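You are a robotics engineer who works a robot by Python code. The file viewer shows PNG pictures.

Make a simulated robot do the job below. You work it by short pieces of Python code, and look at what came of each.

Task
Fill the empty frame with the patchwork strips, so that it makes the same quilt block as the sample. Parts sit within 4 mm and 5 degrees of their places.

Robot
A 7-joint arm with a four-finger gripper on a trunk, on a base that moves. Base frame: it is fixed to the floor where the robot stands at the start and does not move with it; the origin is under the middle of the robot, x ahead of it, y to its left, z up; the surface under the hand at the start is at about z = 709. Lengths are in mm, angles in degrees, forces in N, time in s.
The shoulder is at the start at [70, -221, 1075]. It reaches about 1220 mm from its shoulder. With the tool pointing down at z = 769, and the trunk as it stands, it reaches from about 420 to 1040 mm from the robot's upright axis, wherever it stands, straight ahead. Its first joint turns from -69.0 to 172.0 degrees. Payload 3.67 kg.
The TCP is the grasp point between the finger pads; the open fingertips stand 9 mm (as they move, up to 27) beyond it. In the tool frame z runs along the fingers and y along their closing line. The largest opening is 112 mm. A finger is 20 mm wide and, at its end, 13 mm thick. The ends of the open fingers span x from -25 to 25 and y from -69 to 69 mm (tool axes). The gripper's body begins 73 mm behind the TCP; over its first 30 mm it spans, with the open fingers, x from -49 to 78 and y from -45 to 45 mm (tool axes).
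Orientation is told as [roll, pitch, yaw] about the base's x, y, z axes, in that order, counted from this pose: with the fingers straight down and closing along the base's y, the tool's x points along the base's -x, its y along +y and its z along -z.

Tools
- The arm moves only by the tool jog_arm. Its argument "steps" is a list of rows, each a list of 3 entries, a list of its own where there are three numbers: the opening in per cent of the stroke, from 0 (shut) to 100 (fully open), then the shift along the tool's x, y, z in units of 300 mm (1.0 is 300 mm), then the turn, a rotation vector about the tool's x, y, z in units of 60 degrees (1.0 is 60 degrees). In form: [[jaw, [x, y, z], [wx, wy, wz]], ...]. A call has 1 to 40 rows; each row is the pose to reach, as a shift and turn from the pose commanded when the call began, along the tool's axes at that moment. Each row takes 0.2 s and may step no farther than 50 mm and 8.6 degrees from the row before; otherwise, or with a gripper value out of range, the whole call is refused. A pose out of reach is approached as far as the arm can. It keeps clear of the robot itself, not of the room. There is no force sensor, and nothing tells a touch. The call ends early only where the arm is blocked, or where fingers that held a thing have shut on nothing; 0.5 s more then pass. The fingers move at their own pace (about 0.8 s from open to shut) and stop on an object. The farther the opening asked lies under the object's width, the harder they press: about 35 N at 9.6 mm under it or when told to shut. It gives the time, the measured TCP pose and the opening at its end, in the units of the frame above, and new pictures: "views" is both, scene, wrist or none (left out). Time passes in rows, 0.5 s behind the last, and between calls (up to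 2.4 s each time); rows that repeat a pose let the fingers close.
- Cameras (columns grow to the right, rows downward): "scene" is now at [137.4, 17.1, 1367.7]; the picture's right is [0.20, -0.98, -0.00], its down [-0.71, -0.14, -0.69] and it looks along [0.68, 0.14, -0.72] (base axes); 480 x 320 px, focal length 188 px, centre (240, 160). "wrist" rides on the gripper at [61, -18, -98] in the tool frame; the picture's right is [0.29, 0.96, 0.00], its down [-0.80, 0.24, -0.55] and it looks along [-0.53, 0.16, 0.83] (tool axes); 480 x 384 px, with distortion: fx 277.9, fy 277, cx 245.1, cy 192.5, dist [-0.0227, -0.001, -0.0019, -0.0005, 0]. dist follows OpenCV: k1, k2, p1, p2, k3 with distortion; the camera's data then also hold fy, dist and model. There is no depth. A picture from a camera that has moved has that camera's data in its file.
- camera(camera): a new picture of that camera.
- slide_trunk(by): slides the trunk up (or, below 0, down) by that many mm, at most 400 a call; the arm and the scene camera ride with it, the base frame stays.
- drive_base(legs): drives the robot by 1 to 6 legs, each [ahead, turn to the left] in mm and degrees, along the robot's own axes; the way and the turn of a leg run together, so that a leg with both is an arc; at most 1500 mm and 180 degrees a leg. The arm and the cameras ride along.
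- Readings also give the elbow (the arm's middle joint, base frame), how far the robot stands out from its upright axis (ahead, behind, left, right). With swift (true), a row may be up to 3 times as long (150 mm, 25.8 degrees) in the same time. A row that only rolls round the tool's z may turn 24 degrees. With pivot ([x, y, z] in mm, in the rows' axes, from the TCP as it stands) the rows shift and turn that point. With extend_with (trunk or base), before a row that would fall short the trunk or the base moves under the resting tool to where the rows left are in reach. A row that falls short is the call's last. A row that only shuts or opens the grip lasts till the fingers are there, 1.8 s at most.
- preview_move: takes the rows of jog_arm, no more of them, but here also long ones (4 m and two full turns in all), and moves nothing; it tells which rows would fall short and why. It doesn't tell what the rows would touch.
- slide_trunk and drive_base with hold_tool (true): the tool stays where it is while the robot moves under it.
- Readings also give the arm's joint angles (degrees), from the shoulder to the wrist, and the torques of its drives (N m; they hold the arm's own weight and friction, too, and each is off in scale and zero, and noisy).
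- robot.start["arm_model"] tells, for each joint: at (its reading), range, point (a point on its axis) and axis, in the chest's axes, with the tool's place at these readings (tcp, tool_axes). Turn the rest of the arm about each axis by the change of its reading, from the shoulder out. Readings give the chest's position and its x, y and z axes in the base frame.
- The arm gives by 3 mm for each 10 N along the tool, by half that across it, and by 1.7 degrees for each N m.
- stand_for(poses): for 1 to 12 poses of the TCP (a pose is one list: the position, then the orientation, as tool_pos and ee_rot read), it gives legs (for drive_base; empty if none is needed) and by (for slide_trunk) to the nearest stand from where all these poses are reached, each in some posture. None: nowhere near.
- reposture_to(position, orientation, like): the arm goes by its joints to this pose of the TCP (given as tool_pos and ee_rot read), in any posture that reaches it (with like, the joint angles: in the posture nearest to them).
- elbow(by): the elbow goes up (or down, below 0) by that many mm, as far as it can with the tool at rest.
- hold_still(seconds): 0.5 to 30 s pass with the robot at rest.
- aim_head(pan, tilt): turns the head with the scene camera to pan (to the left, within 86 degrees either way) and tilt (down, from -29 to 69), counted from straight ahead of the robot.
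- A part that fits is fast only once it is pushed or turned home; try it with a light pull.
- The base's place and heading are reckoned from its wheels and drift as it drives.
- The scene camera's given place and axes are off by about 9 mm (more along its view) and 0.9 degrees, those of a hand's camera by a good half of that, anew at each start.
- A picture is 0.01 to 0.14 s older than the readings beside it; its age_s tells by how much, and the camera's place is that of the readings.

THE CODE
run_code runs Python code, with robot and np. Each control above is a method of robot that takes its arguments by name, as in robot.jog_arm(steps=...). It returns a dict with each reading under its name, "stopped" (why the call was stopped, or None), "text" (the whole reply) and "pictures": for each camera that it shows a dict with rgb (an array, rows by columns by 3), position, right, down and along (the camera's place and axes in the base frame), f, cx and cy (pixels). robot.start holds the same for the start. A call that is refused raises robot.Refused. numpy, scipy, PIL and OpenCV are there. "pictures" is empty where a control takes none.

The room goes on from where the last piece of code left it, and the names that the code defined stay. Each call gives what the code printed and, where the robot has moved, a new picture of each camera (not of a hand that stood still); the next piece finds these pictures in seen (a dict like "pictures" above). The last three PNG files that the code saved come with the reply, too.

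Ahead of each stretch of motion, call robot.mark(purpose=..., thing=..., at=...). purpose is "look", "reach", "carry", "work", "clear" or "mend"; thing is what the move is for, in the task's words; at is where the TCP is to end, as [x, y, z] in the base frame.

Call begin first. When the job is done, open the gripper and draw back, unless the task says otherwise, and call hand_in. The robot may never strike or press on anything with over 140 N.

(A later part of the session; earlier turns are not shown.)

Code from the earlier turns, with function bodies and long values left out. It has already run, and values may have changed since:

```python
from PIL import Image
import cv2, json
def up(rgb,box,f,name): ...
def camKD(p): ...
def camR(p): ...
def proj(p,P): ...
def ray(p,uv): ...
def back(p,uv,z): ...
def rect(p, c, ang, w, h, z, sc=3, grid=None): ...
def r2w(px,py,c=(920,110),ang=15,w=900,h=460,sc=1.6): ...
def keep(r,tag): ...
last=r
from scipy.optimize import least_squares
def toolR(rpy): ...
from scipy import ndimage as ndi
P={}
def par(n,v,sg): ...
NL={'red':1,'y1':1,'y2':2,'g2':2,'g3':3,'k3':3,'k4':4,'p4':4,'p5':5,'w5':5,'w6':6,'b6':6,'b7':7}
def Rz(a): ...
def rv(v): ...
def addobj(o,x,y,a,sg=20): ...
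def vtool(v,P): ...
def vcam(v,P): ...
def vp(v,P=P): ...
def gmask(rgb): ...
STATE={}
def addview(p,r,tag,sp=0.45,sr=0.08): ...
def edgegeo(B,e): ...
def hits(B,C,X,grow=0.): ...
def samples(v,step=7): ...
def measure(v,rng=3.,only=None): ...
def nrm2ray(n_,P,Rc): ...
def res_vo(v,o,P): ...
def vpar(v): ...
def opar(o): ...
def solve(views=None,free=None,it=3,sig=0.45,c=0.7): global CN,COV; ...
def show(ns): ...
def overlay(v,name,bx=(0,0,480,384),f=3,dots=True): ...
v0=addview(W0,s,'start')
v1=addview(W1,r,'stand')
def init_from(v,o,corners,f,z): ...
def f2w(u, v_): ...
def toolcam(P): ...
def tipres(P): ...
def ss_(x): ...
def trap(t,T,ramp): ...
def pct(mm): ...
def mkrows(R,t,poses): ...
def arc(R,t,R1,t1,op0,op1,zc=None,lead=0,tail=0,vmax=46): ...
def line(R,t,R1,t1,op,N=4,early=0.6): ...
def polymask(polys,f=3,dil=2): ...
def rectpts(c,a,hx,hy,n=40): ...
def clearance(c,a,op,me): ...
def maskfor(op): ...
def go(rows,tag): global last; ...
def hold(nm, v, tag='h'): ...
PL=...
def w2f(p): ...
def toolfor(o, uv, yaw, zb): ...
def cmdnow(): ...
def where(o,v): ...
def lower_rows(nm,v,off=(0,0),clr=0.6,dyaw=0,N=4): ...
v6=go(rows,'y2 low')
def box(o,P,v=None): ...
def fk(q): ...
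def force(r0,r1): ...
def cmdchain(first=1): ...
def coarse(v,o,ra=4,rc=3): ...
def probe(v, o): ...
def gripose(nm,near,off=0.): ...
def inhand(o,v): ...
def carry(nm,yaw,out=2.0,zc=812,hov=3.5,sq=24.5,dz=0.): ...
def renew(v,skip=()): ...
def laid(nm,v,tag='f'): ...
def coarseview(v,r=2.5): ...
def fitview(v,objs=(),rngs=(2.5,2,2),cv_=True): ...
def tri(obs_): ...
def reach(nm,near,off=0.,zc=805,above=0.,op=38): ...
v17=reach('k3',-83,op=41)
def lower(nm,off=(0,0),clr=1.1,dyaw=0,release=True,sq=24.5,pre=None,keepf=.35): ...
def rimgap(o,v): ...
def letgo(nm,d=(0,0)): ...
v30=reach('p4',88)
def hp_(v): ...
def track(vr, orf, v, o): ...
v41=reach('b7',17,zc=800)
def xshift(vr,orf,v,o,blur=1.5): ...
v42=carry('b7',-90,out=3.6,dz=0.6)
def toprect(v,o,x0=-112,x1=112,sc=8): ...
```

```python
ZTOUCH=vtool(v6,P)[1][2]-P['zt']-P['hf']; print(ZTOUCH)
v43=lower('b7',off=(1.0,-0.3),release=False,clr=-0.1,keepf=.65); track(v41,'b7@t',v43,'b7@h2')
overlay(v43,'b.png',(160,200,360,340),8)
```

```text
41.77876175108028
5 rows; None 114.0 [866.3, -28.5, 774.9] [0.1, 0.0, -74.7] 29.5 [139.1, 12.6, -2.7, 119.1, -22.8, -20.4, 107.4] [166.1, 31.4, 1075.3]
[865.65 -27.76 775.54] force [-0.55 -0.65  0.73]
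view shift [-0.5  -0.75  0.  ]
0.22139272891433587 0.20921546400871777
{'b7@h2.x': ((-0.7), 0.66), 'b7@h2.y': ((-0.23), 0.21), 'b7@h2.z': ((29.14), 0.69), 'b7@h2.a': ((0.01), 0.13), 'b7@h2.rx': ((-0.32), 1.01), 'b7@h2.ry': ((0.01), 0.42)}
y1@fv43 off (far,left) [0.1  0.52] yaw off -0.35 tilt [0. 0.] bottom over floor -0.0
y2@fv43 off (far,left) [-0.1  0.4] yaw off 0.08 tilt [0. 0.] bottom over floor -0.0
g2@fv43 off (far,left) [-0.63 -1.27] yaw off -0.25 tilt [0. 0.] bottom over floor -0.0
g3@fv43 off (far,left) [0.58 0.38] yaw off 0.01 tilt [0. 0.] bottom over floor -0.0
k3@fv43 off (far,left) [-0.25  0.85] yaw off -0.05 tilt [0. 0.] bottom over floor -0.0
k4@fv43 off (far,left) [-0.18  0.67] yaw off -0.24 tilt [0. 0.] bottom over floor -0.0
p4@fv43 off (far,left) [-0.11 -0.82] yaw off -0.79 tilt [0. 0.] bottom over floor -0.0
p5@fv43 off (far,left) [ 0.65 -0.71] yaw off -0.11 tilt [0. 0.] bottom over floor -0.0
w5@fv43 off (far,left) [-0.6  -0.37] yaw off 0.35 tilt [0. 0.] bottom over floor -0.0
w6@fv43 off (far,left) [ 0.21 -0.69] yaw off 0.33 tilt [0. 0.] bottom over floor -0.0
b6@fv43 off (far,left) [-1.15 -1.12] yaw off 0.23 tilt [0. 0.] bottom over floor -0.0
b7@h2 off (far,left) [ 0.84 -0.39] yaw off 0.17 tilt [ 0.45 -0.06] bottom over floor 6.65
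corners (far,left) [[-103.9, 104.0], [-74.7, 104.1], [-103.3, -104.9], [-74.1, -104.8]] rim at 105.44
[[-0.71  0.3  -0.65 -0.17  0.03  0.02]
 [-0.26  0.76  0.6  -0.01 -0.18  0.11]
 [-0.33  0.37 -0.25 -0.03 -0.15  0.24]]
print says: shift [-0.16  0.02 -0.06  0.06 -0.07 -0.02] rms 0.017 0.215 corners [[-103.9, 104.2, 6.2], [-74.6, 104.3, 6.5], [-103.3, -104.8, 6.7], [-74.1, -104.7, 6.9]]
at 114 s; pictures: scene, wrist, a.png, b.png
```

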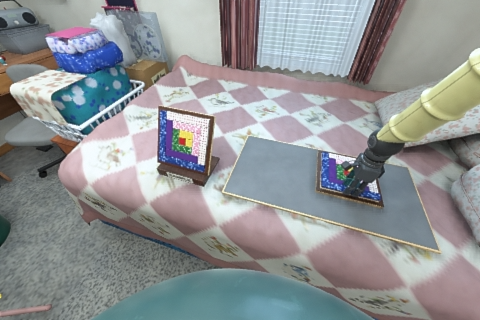

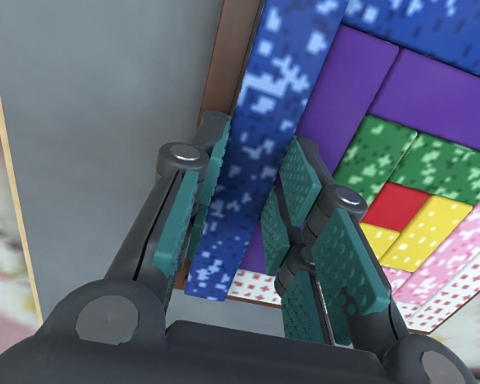

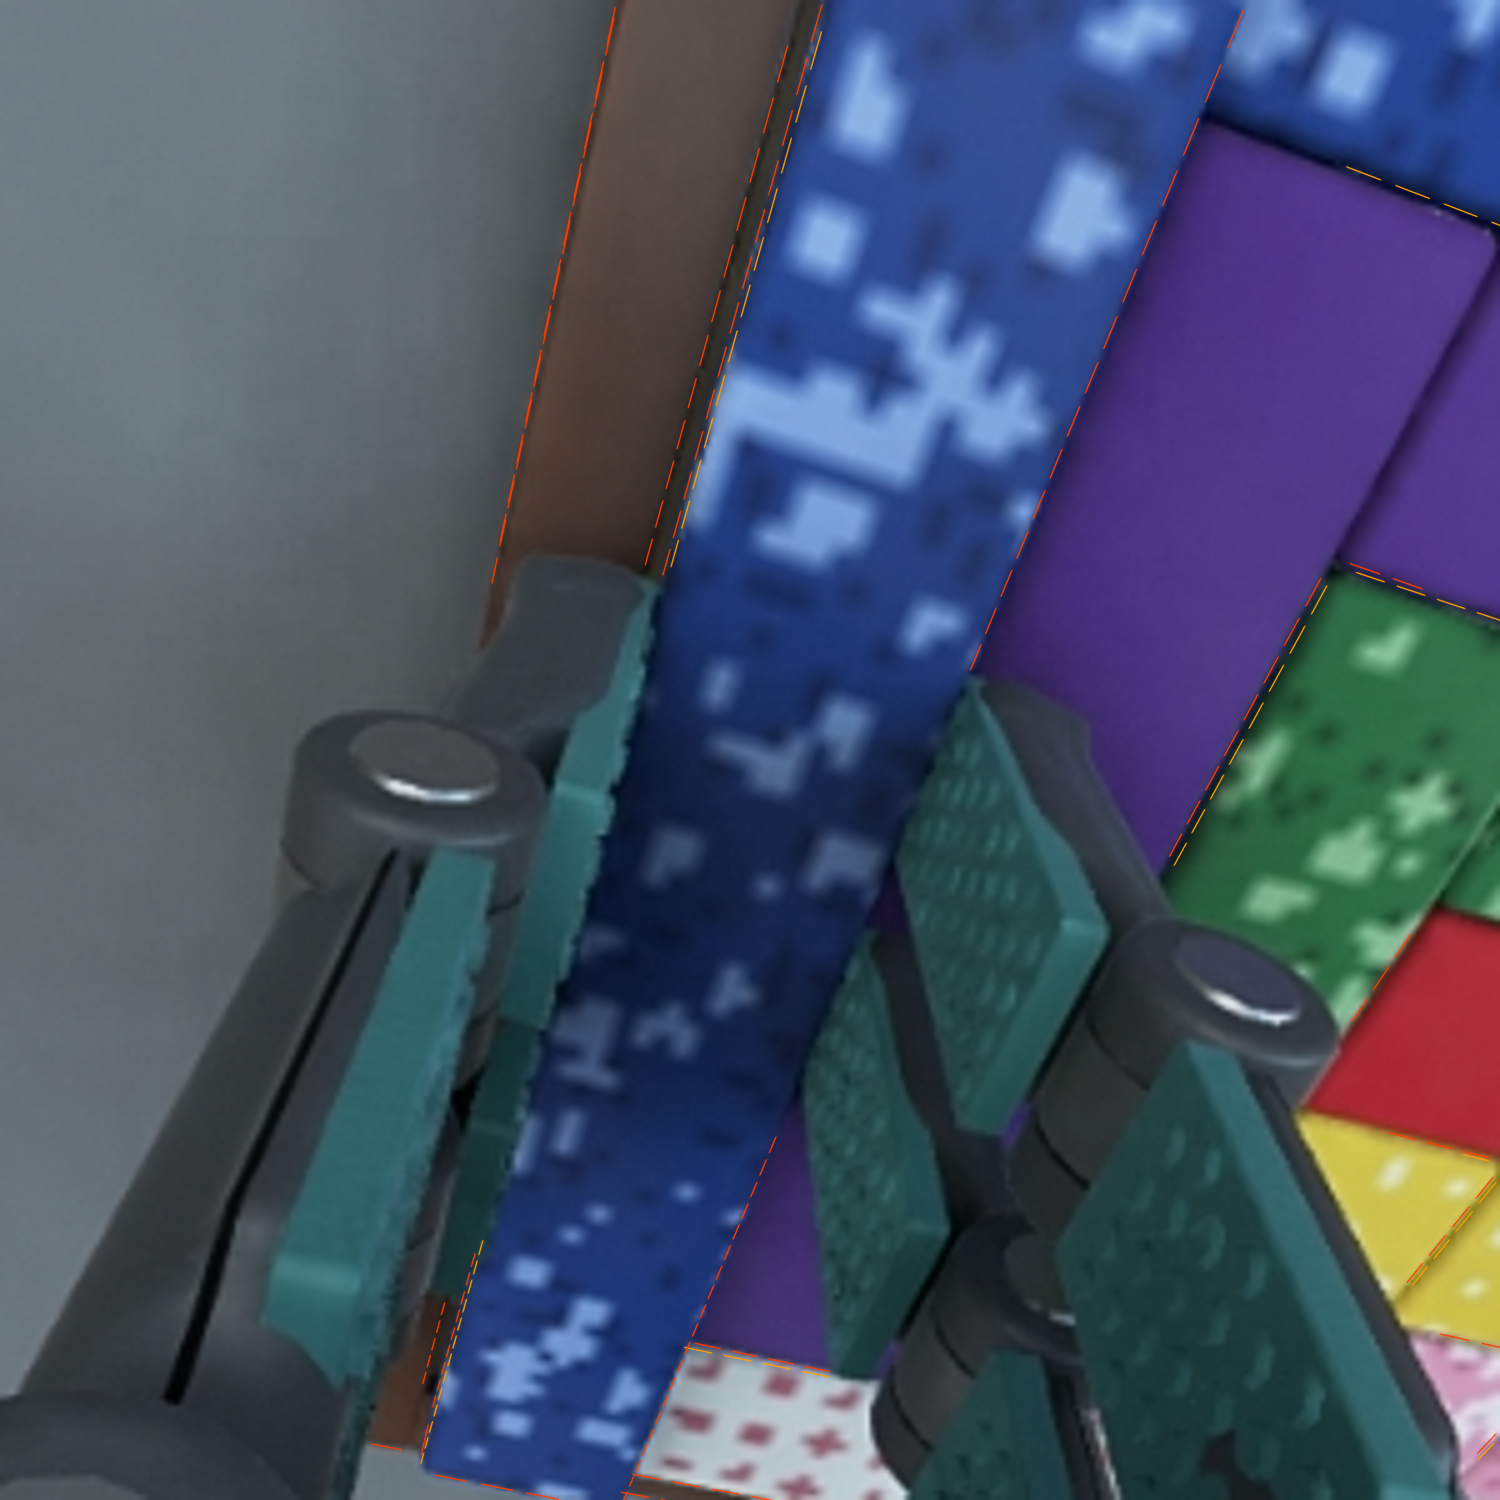

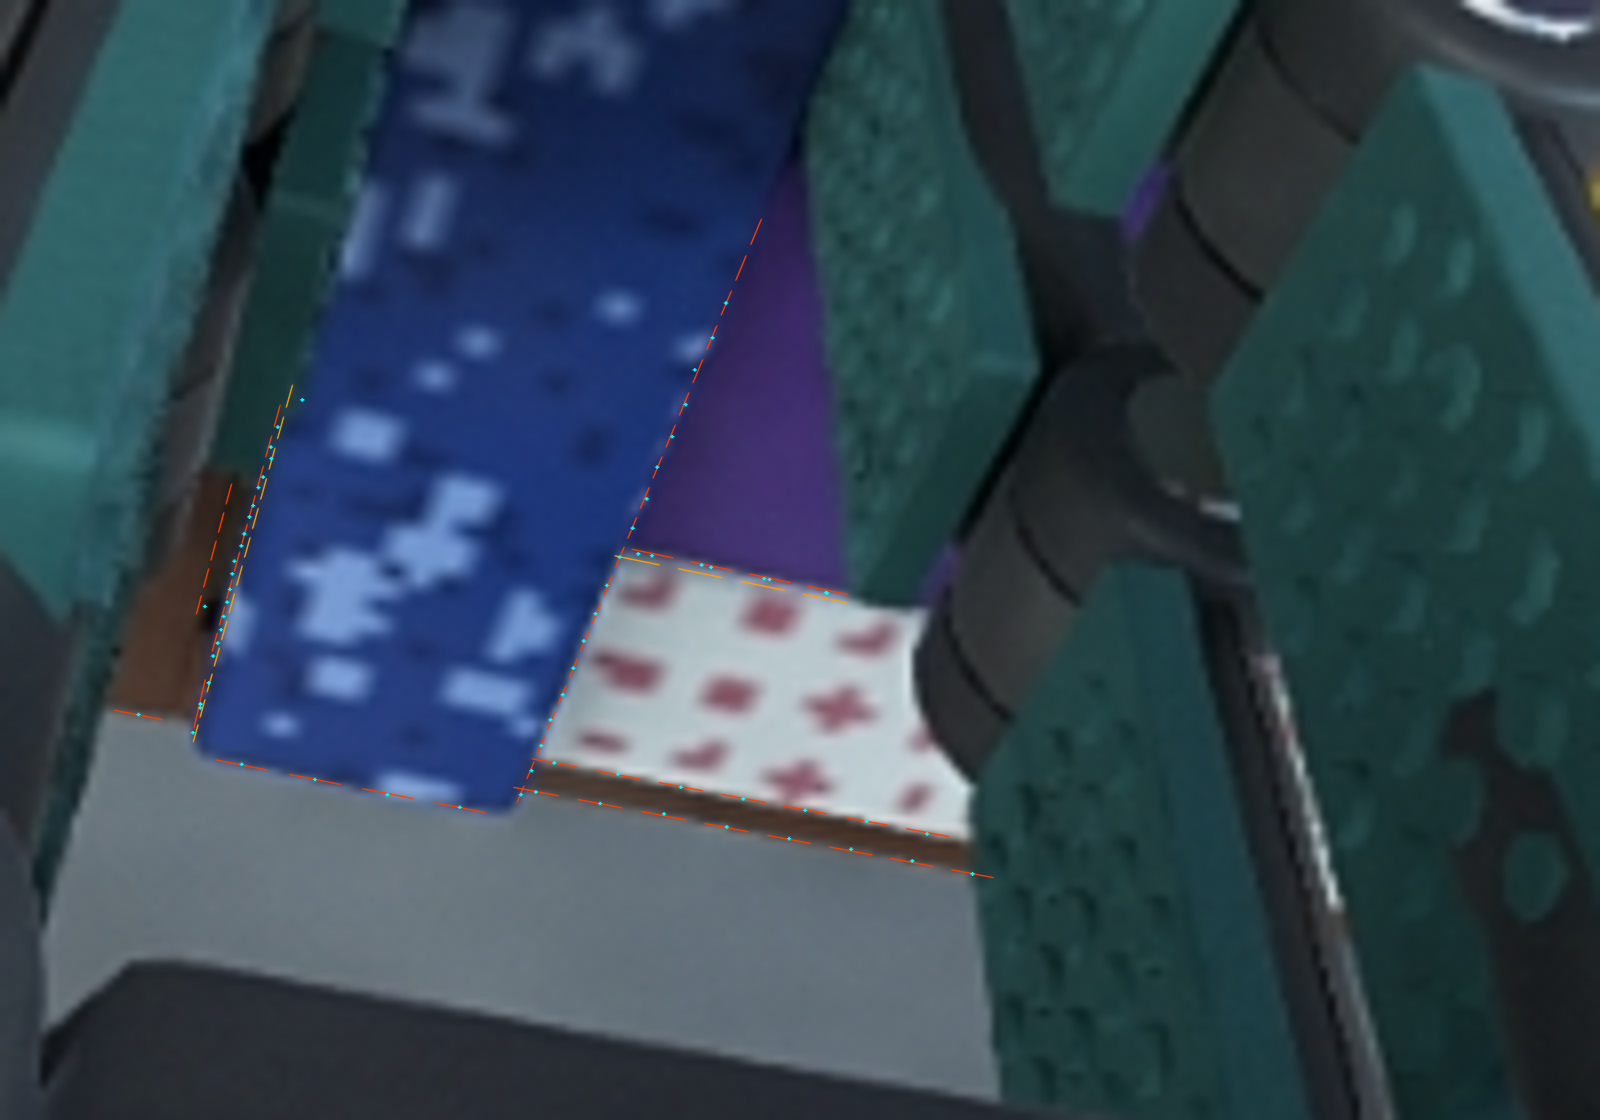

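```python
v44=letgo('b7'); track(v41,'b7@t',v44,'b7@f'); print(cmdchain()[1][-3:])
```

```text
1 rows; None 114.6 [866.6, -28.6, 774.7] [0.1, 0.0, -74.7] 38.0 [139.1, 12.6, -2.7, 119.1, -22.8, -20.3, 107.4] [166.2, 31.4, 1075.3]
view shift [ 0.75 -1.   -0.5 ]
view shift [-0.25  0.    0.5 ]
0.3691071764530447 0.2111384665834276
y1@fv44 off (far,left) [0.19 0.51] yaw off -0.36 tilt [0. 0.] bottom over floor 0.0
y2@fv44 off (far,left) [0.07 0.14] yaw off 0.09 tilt [0. 0.] bottom over floor 0.0
g2@fv44 off (far,left) [-0.61 -0.56] yaw off -0.31 tilt [0. 0.] bottom over floor 0.0
g3@fv44 off (far,left) [0.69 0.58] yaw off 0.1 tilt [0. 0.] bottom over floor 0.0
k3@fv44 off (far,left) [-0.08  0.84] yaw off -0.06 tilt [0. 0.] bottom over floor 0.0
k4@fv44 off (far,left) [0.13 0.32] yaw off -0.21 tilt [0. 0.] bottom over floor 0.0
p4@fv44 off (far,left) [-0.09 -0.83] yaw off -0.74 tilt [0. 0.] bottom over floor 0.0
p5@fv44 off (far,left) [ 0.82 -0.81] yaw off -0.22 tilt [0. 0.] bottom over floor 0.0
w5@fv44 off (far,left) [-0.38 -0.45] yaw off 0.22 tilt [0. 0.] bottom over floor 0.0
w6@fv44 off (far,left) [ 0.41 -0.76] yaw off 0.36 tilt [0. 0.] bottom over floor 0.0
b6@fv44 off (far,left) [-1.13 -1.58] yaw off 0.24 tilt [0. 0.] bottom over floor 0.0
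b7@f off (far,left) [ 0.86 -0.49] yaw off 0.14 tilt [0. 0.] bottom over floor 0.0
corners (far,left) [[-74.2, -104.9], [-103.4, -105.0], [-74.7, 104.0], [-103.9, 104.0]] rim at 105.45
print says: shift [ 0.33  0.05  0.07 -0.01  0.08 -0.02] rms 0.018 0.213 corners [[-74.2, -104.6, 0.2], [-103.5, -104.7, 0.2], [-74.7, 104.3, -0.1], [-103.9, 104.3, -0.1]]
[[-0.26  0.75  0.61 -0.01 -0.18  0.1 ]
 [-0.35  0.36 -0.24 -0.03 -0.14  0.24]
 [ 0.17  0.37 -0.36  0.01 -0.15  0.22]]
at 115 s; pictures: scene, wrist, a.png
```

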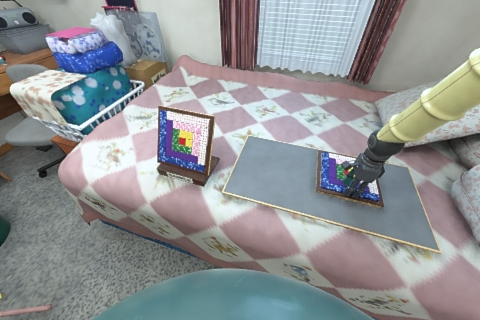

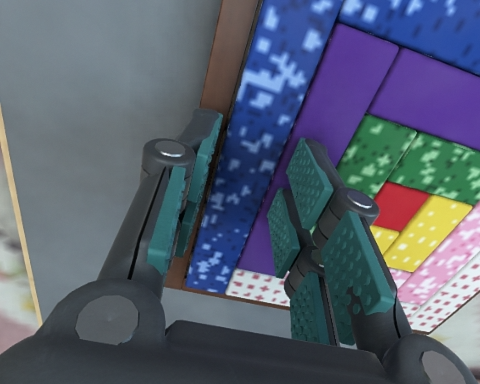

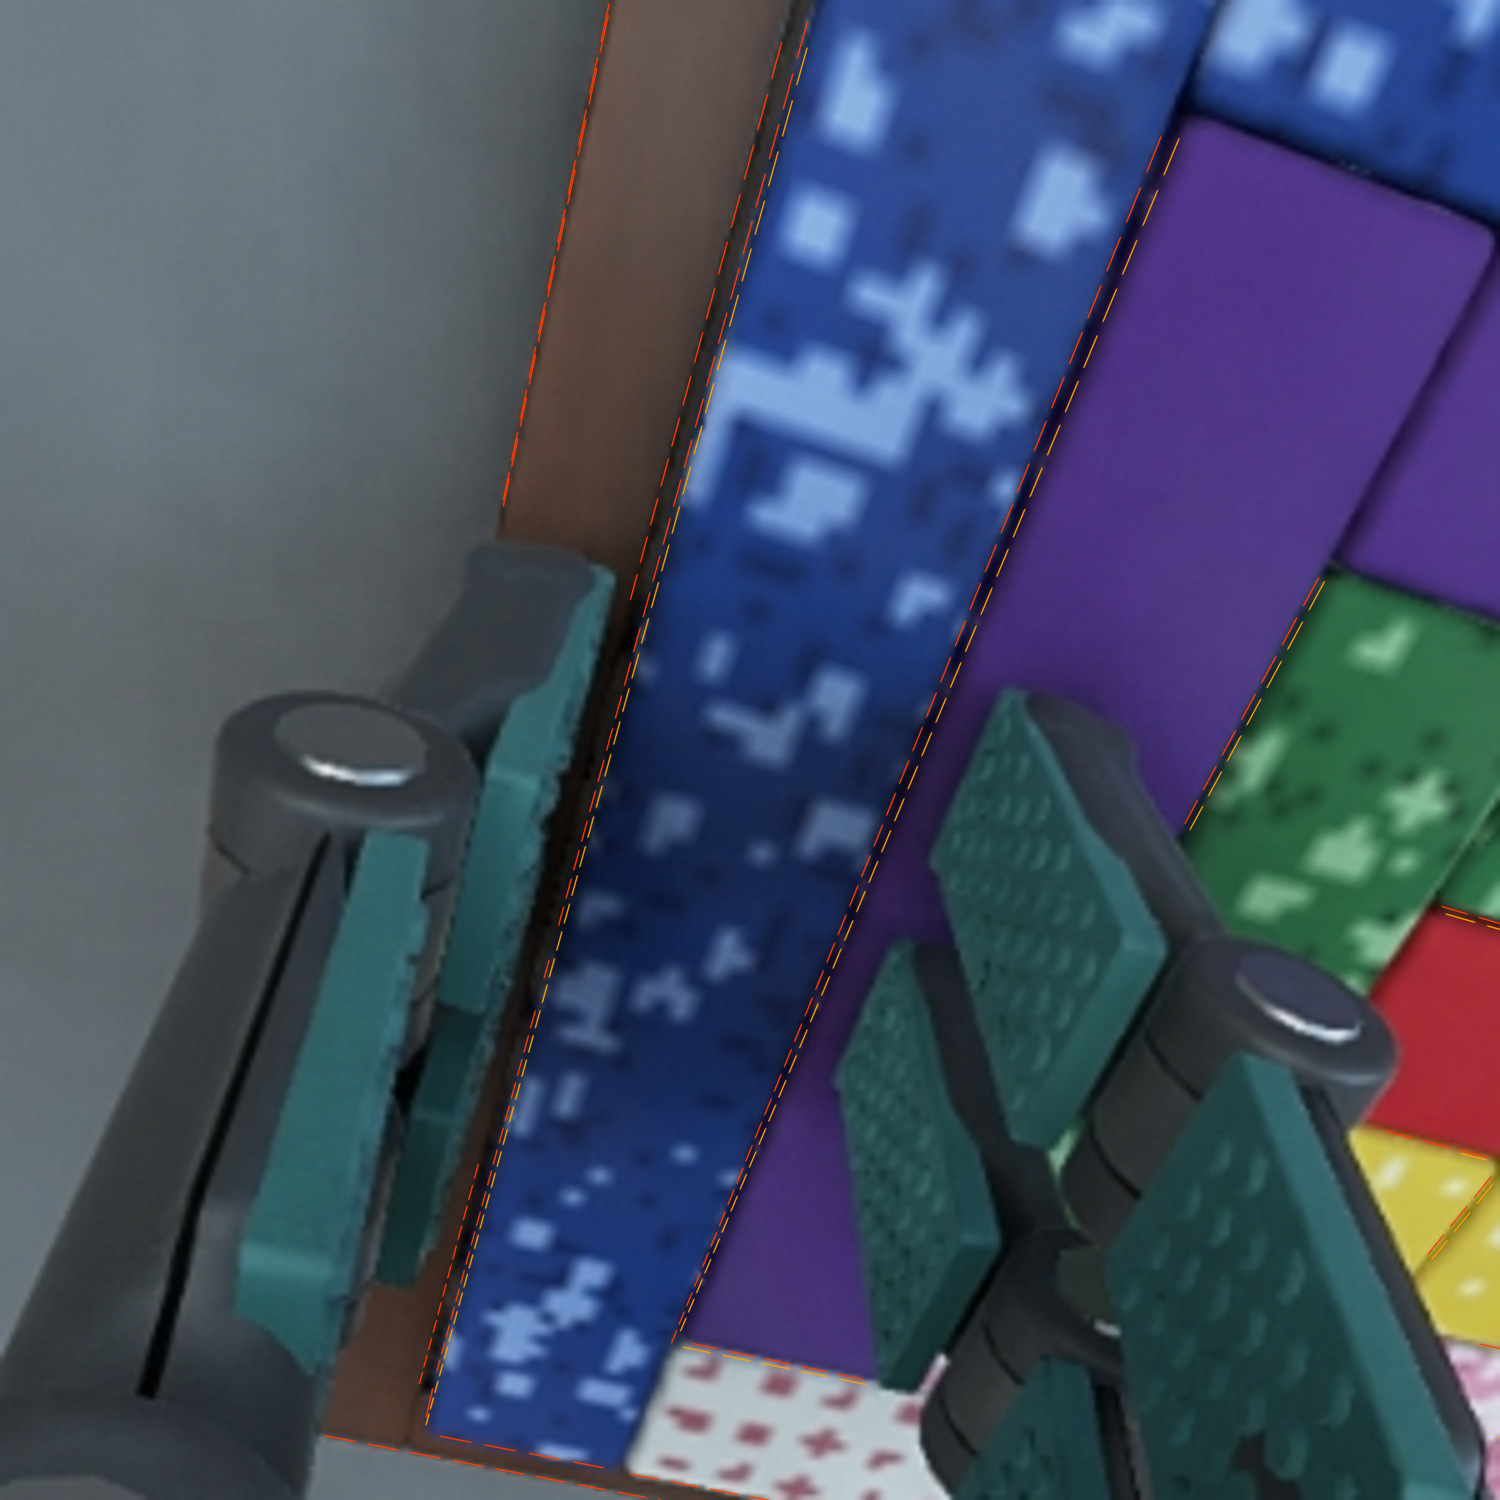

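```python
R,t=cmdnow(); tg=np.r_[f2w(-50,65),945.]
N=8; poses=[]
for k in range(1,N+1):
    p=t+ss_((k-1)/(N-1))*(tg-t); p[2]=t[2]+ss_(k/N)*(tg[2]-t[2]); poses.append((38 if k<2 else 112,p,np.zeros(3)))
robot.mark(purpose='clear',thing='finished quilt block in the frame',at=tg.tolist())
v45=go(mkrows(R,t,poses),'clear'); v45['mask']=v0['mask']|v1['mask']
old=renew(v45); print(fitview(v45,old),solve(it=2))
for o in old+['red@f']: where(o,v45)
im=rect(vp(v45),(P['fx'],P['fy']),P['fa'],260,260,P['zt']+P['hf']+11,4).copy()
for nm,pl in list(PL.items())+[('red',(0,0,0))]:
    hu,hv=(NL[nm]/2,.5) if pl[2]==0 else (.5,NL[nm]/2); f_=lambda u,v_:(int(round((130-v_*P['U'])*4)),int(round((130-u*P['U'])*4)))
    cv2.rectangle(im,f_(pl[0]+hu,pl[1]+hv),f_(pl[0]-hu,pl[1]-hv),(255,120,0),1)
Image.fromarray(im).save('a.png')
src=(np.array([(165,168),(718,260),(655,848),(152,722)])+.5)/11-.5+[145,95]
Hm=cv2.getPerspectiveTransform(src.astype(np.float32),np.float32([(100,100),(940,100),(940,940),(100,940)]))
Image.fromarray(cv2.warpPerspective(last['pictures']['scene']['rgb'],Hm,(1040,1040),flags=cv2.INTER_CUBIC)).save('b.png')
up(v45['p']['rgb'],(90,20,450,330),4,'c.png')
```

```text
8 rows; None 116.6 [886.3, 45.7, 945.2] [0.1, 0.0, -74.7] 112.0 [152.0, 10.8, 4.5, 113.2, -18.2, -40.3, 109.2] [166.2, 31.4, 1075.7]
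view shift [ 0.   -0.25  0.  ]
0.3828155535703383 0.21679638271041604
y1@fv45 off (far,left) [0.26 0.5 ] yaw off -0.35 tilt [0. 0.] bottom over floor 0.0
y2@fv45 off (far,left) [0.15 0.05] yaw off 0.08 tilt [0. 0.] bottom over floor 0.0
g2@fv45 off (far,left) [-0.46 -0.88] yaw off -0.34 tilt [0. 0.] bottom over floor 0.0
g3@fv45 off (far,left) [0.76 0.51] yaw off 0.12 tilt [0. 0.] bottom over floor 0.0
k3@fv45 off (far,left) [-0.09  0.48] yaw off -0.06 tilt [0. 0.] bottom over floor 0.0
k4@fv45 off (far,left) [0.33 0.22] yaw off -0.21 tilt [0. 0.] bottom over floor 0.0
p4@fv45 off (far,left) [ 0.09 -0.87] yaw off -0.71 tilt [0. 0.] bottom over floor 0.0
p5@fv45 off (far,left) [ 0.85 -0.85] yaw off -0.18 tilt [0. 0.] bottom over floor 0.0
w5@fv45 off (far,left) [-0.37 -0.43] yaw off 0.22 tilt [0. 0.] bottom over floor 0.0
w6@fv45 off (far,left) [ 0.31 -0.64] yaw off 0.11 tilt [0. 0.] bottom over floor 0.0
b6@fv45 off (far,left) [-0.03 -1.45] yaw off 0.23 tilt [0. 0.] bottom over floor 0.0
b7@fv45 off (far,left) [ 0.74 -0.46] yaw off 0.17 tilt [0. 0.] bottom over floor 0.0
red@f off (far,left) [-0.08 -0.09] yaw off 0.01 tilt [0. 0.] bottom over floor 0.0
at 117 s; pictures: scene, wrist, a.png, b.png, c.png
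```

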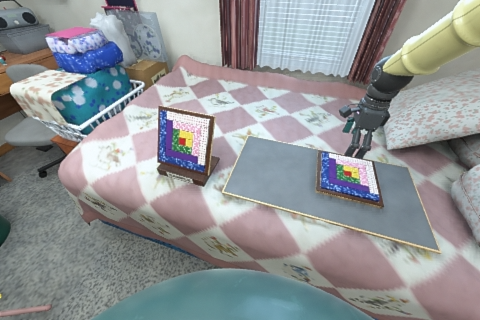

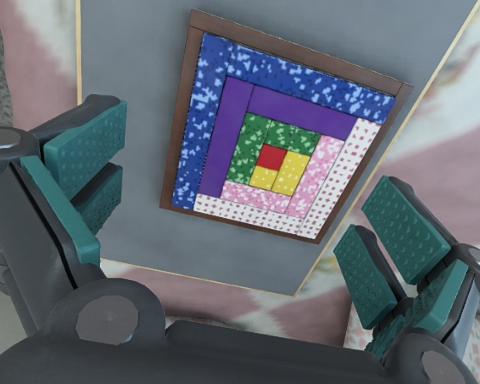

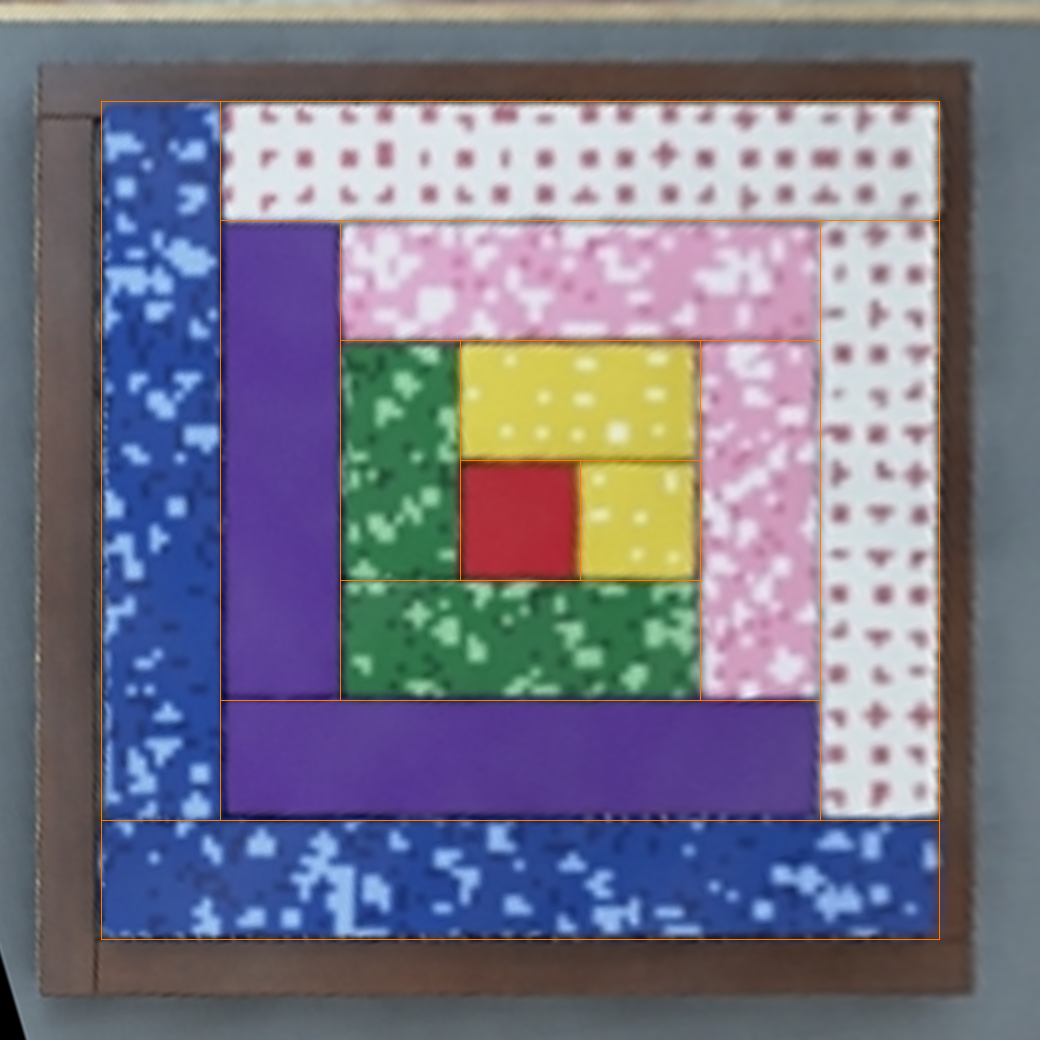

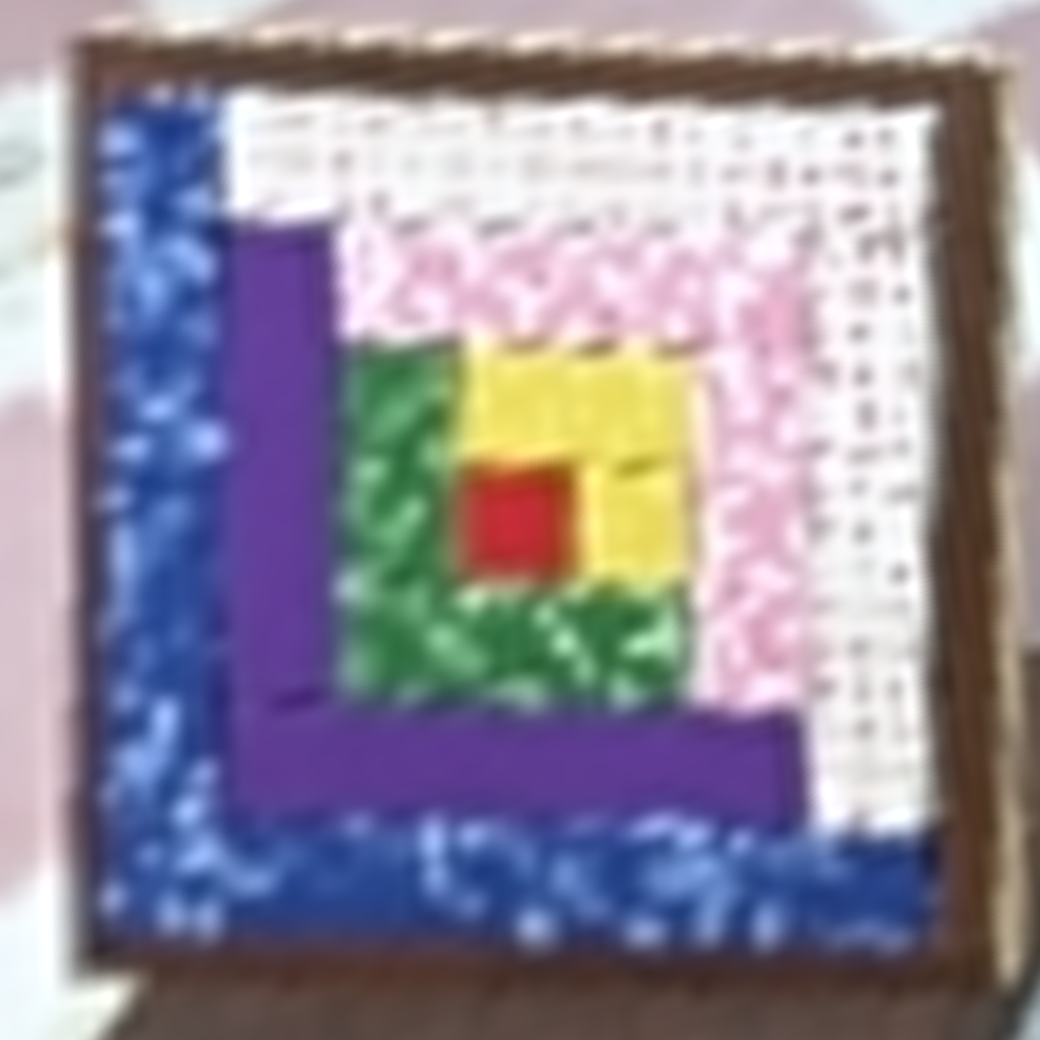

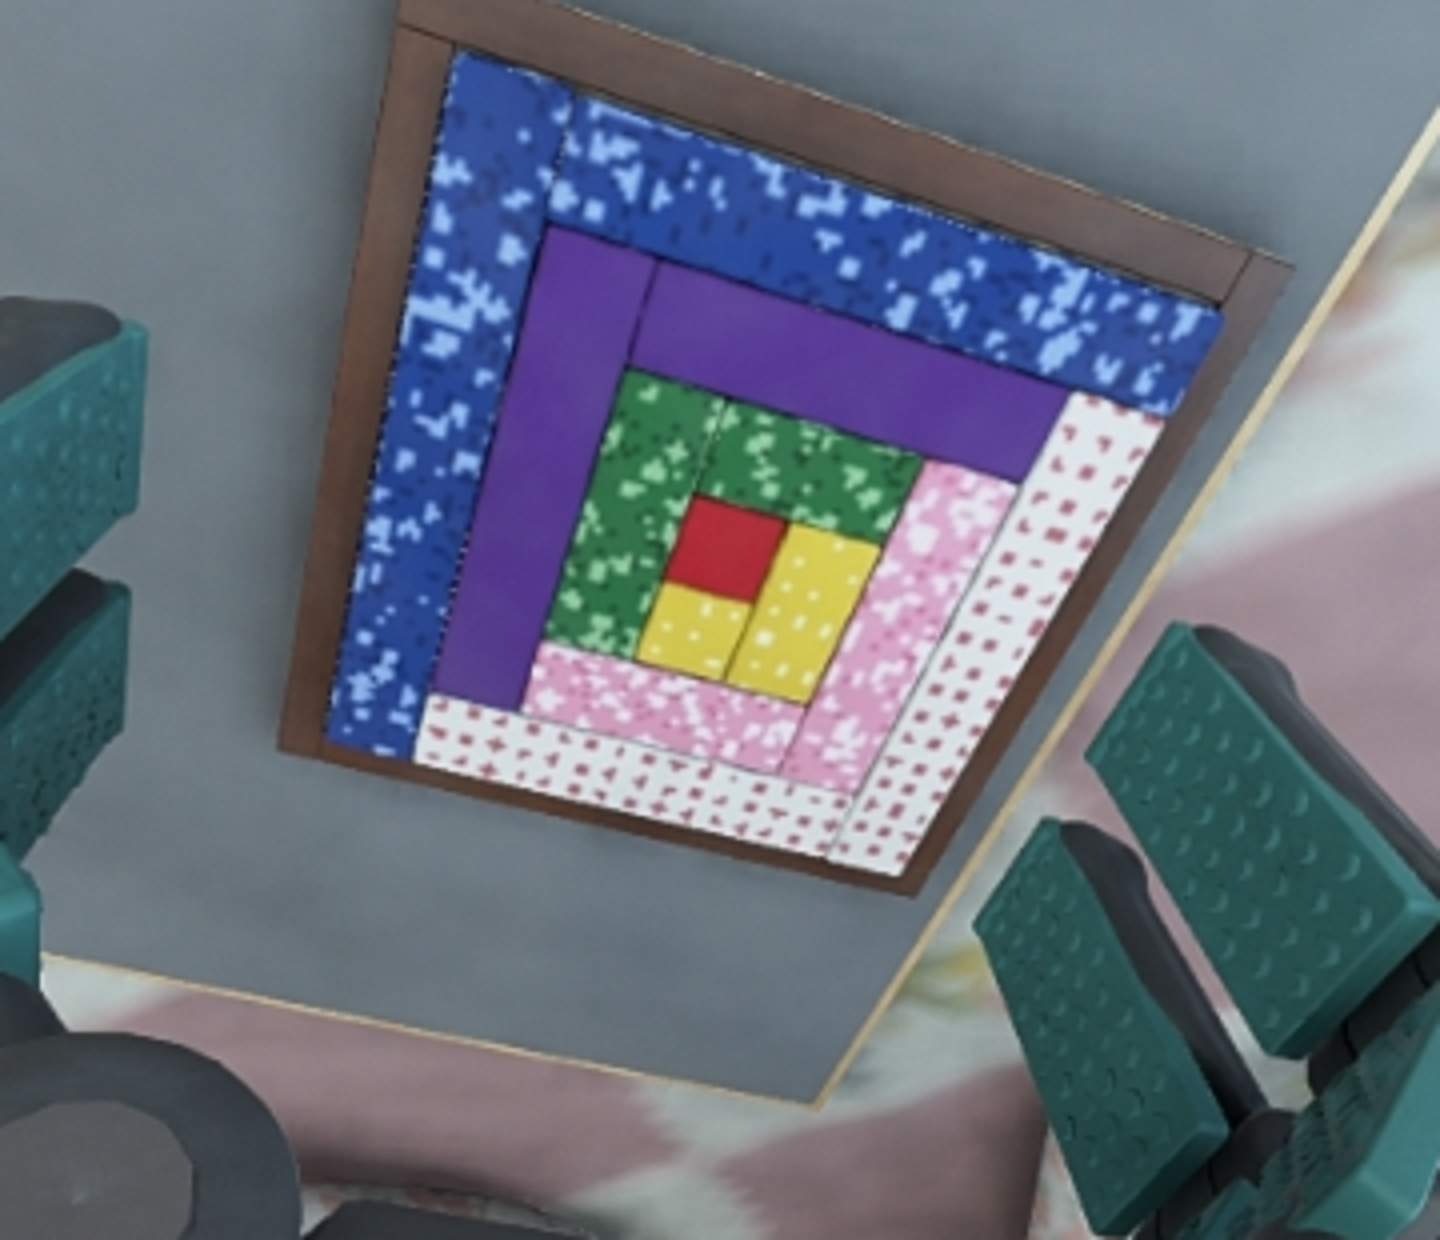

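Request:
hand_in()

```text
Handed in.
```

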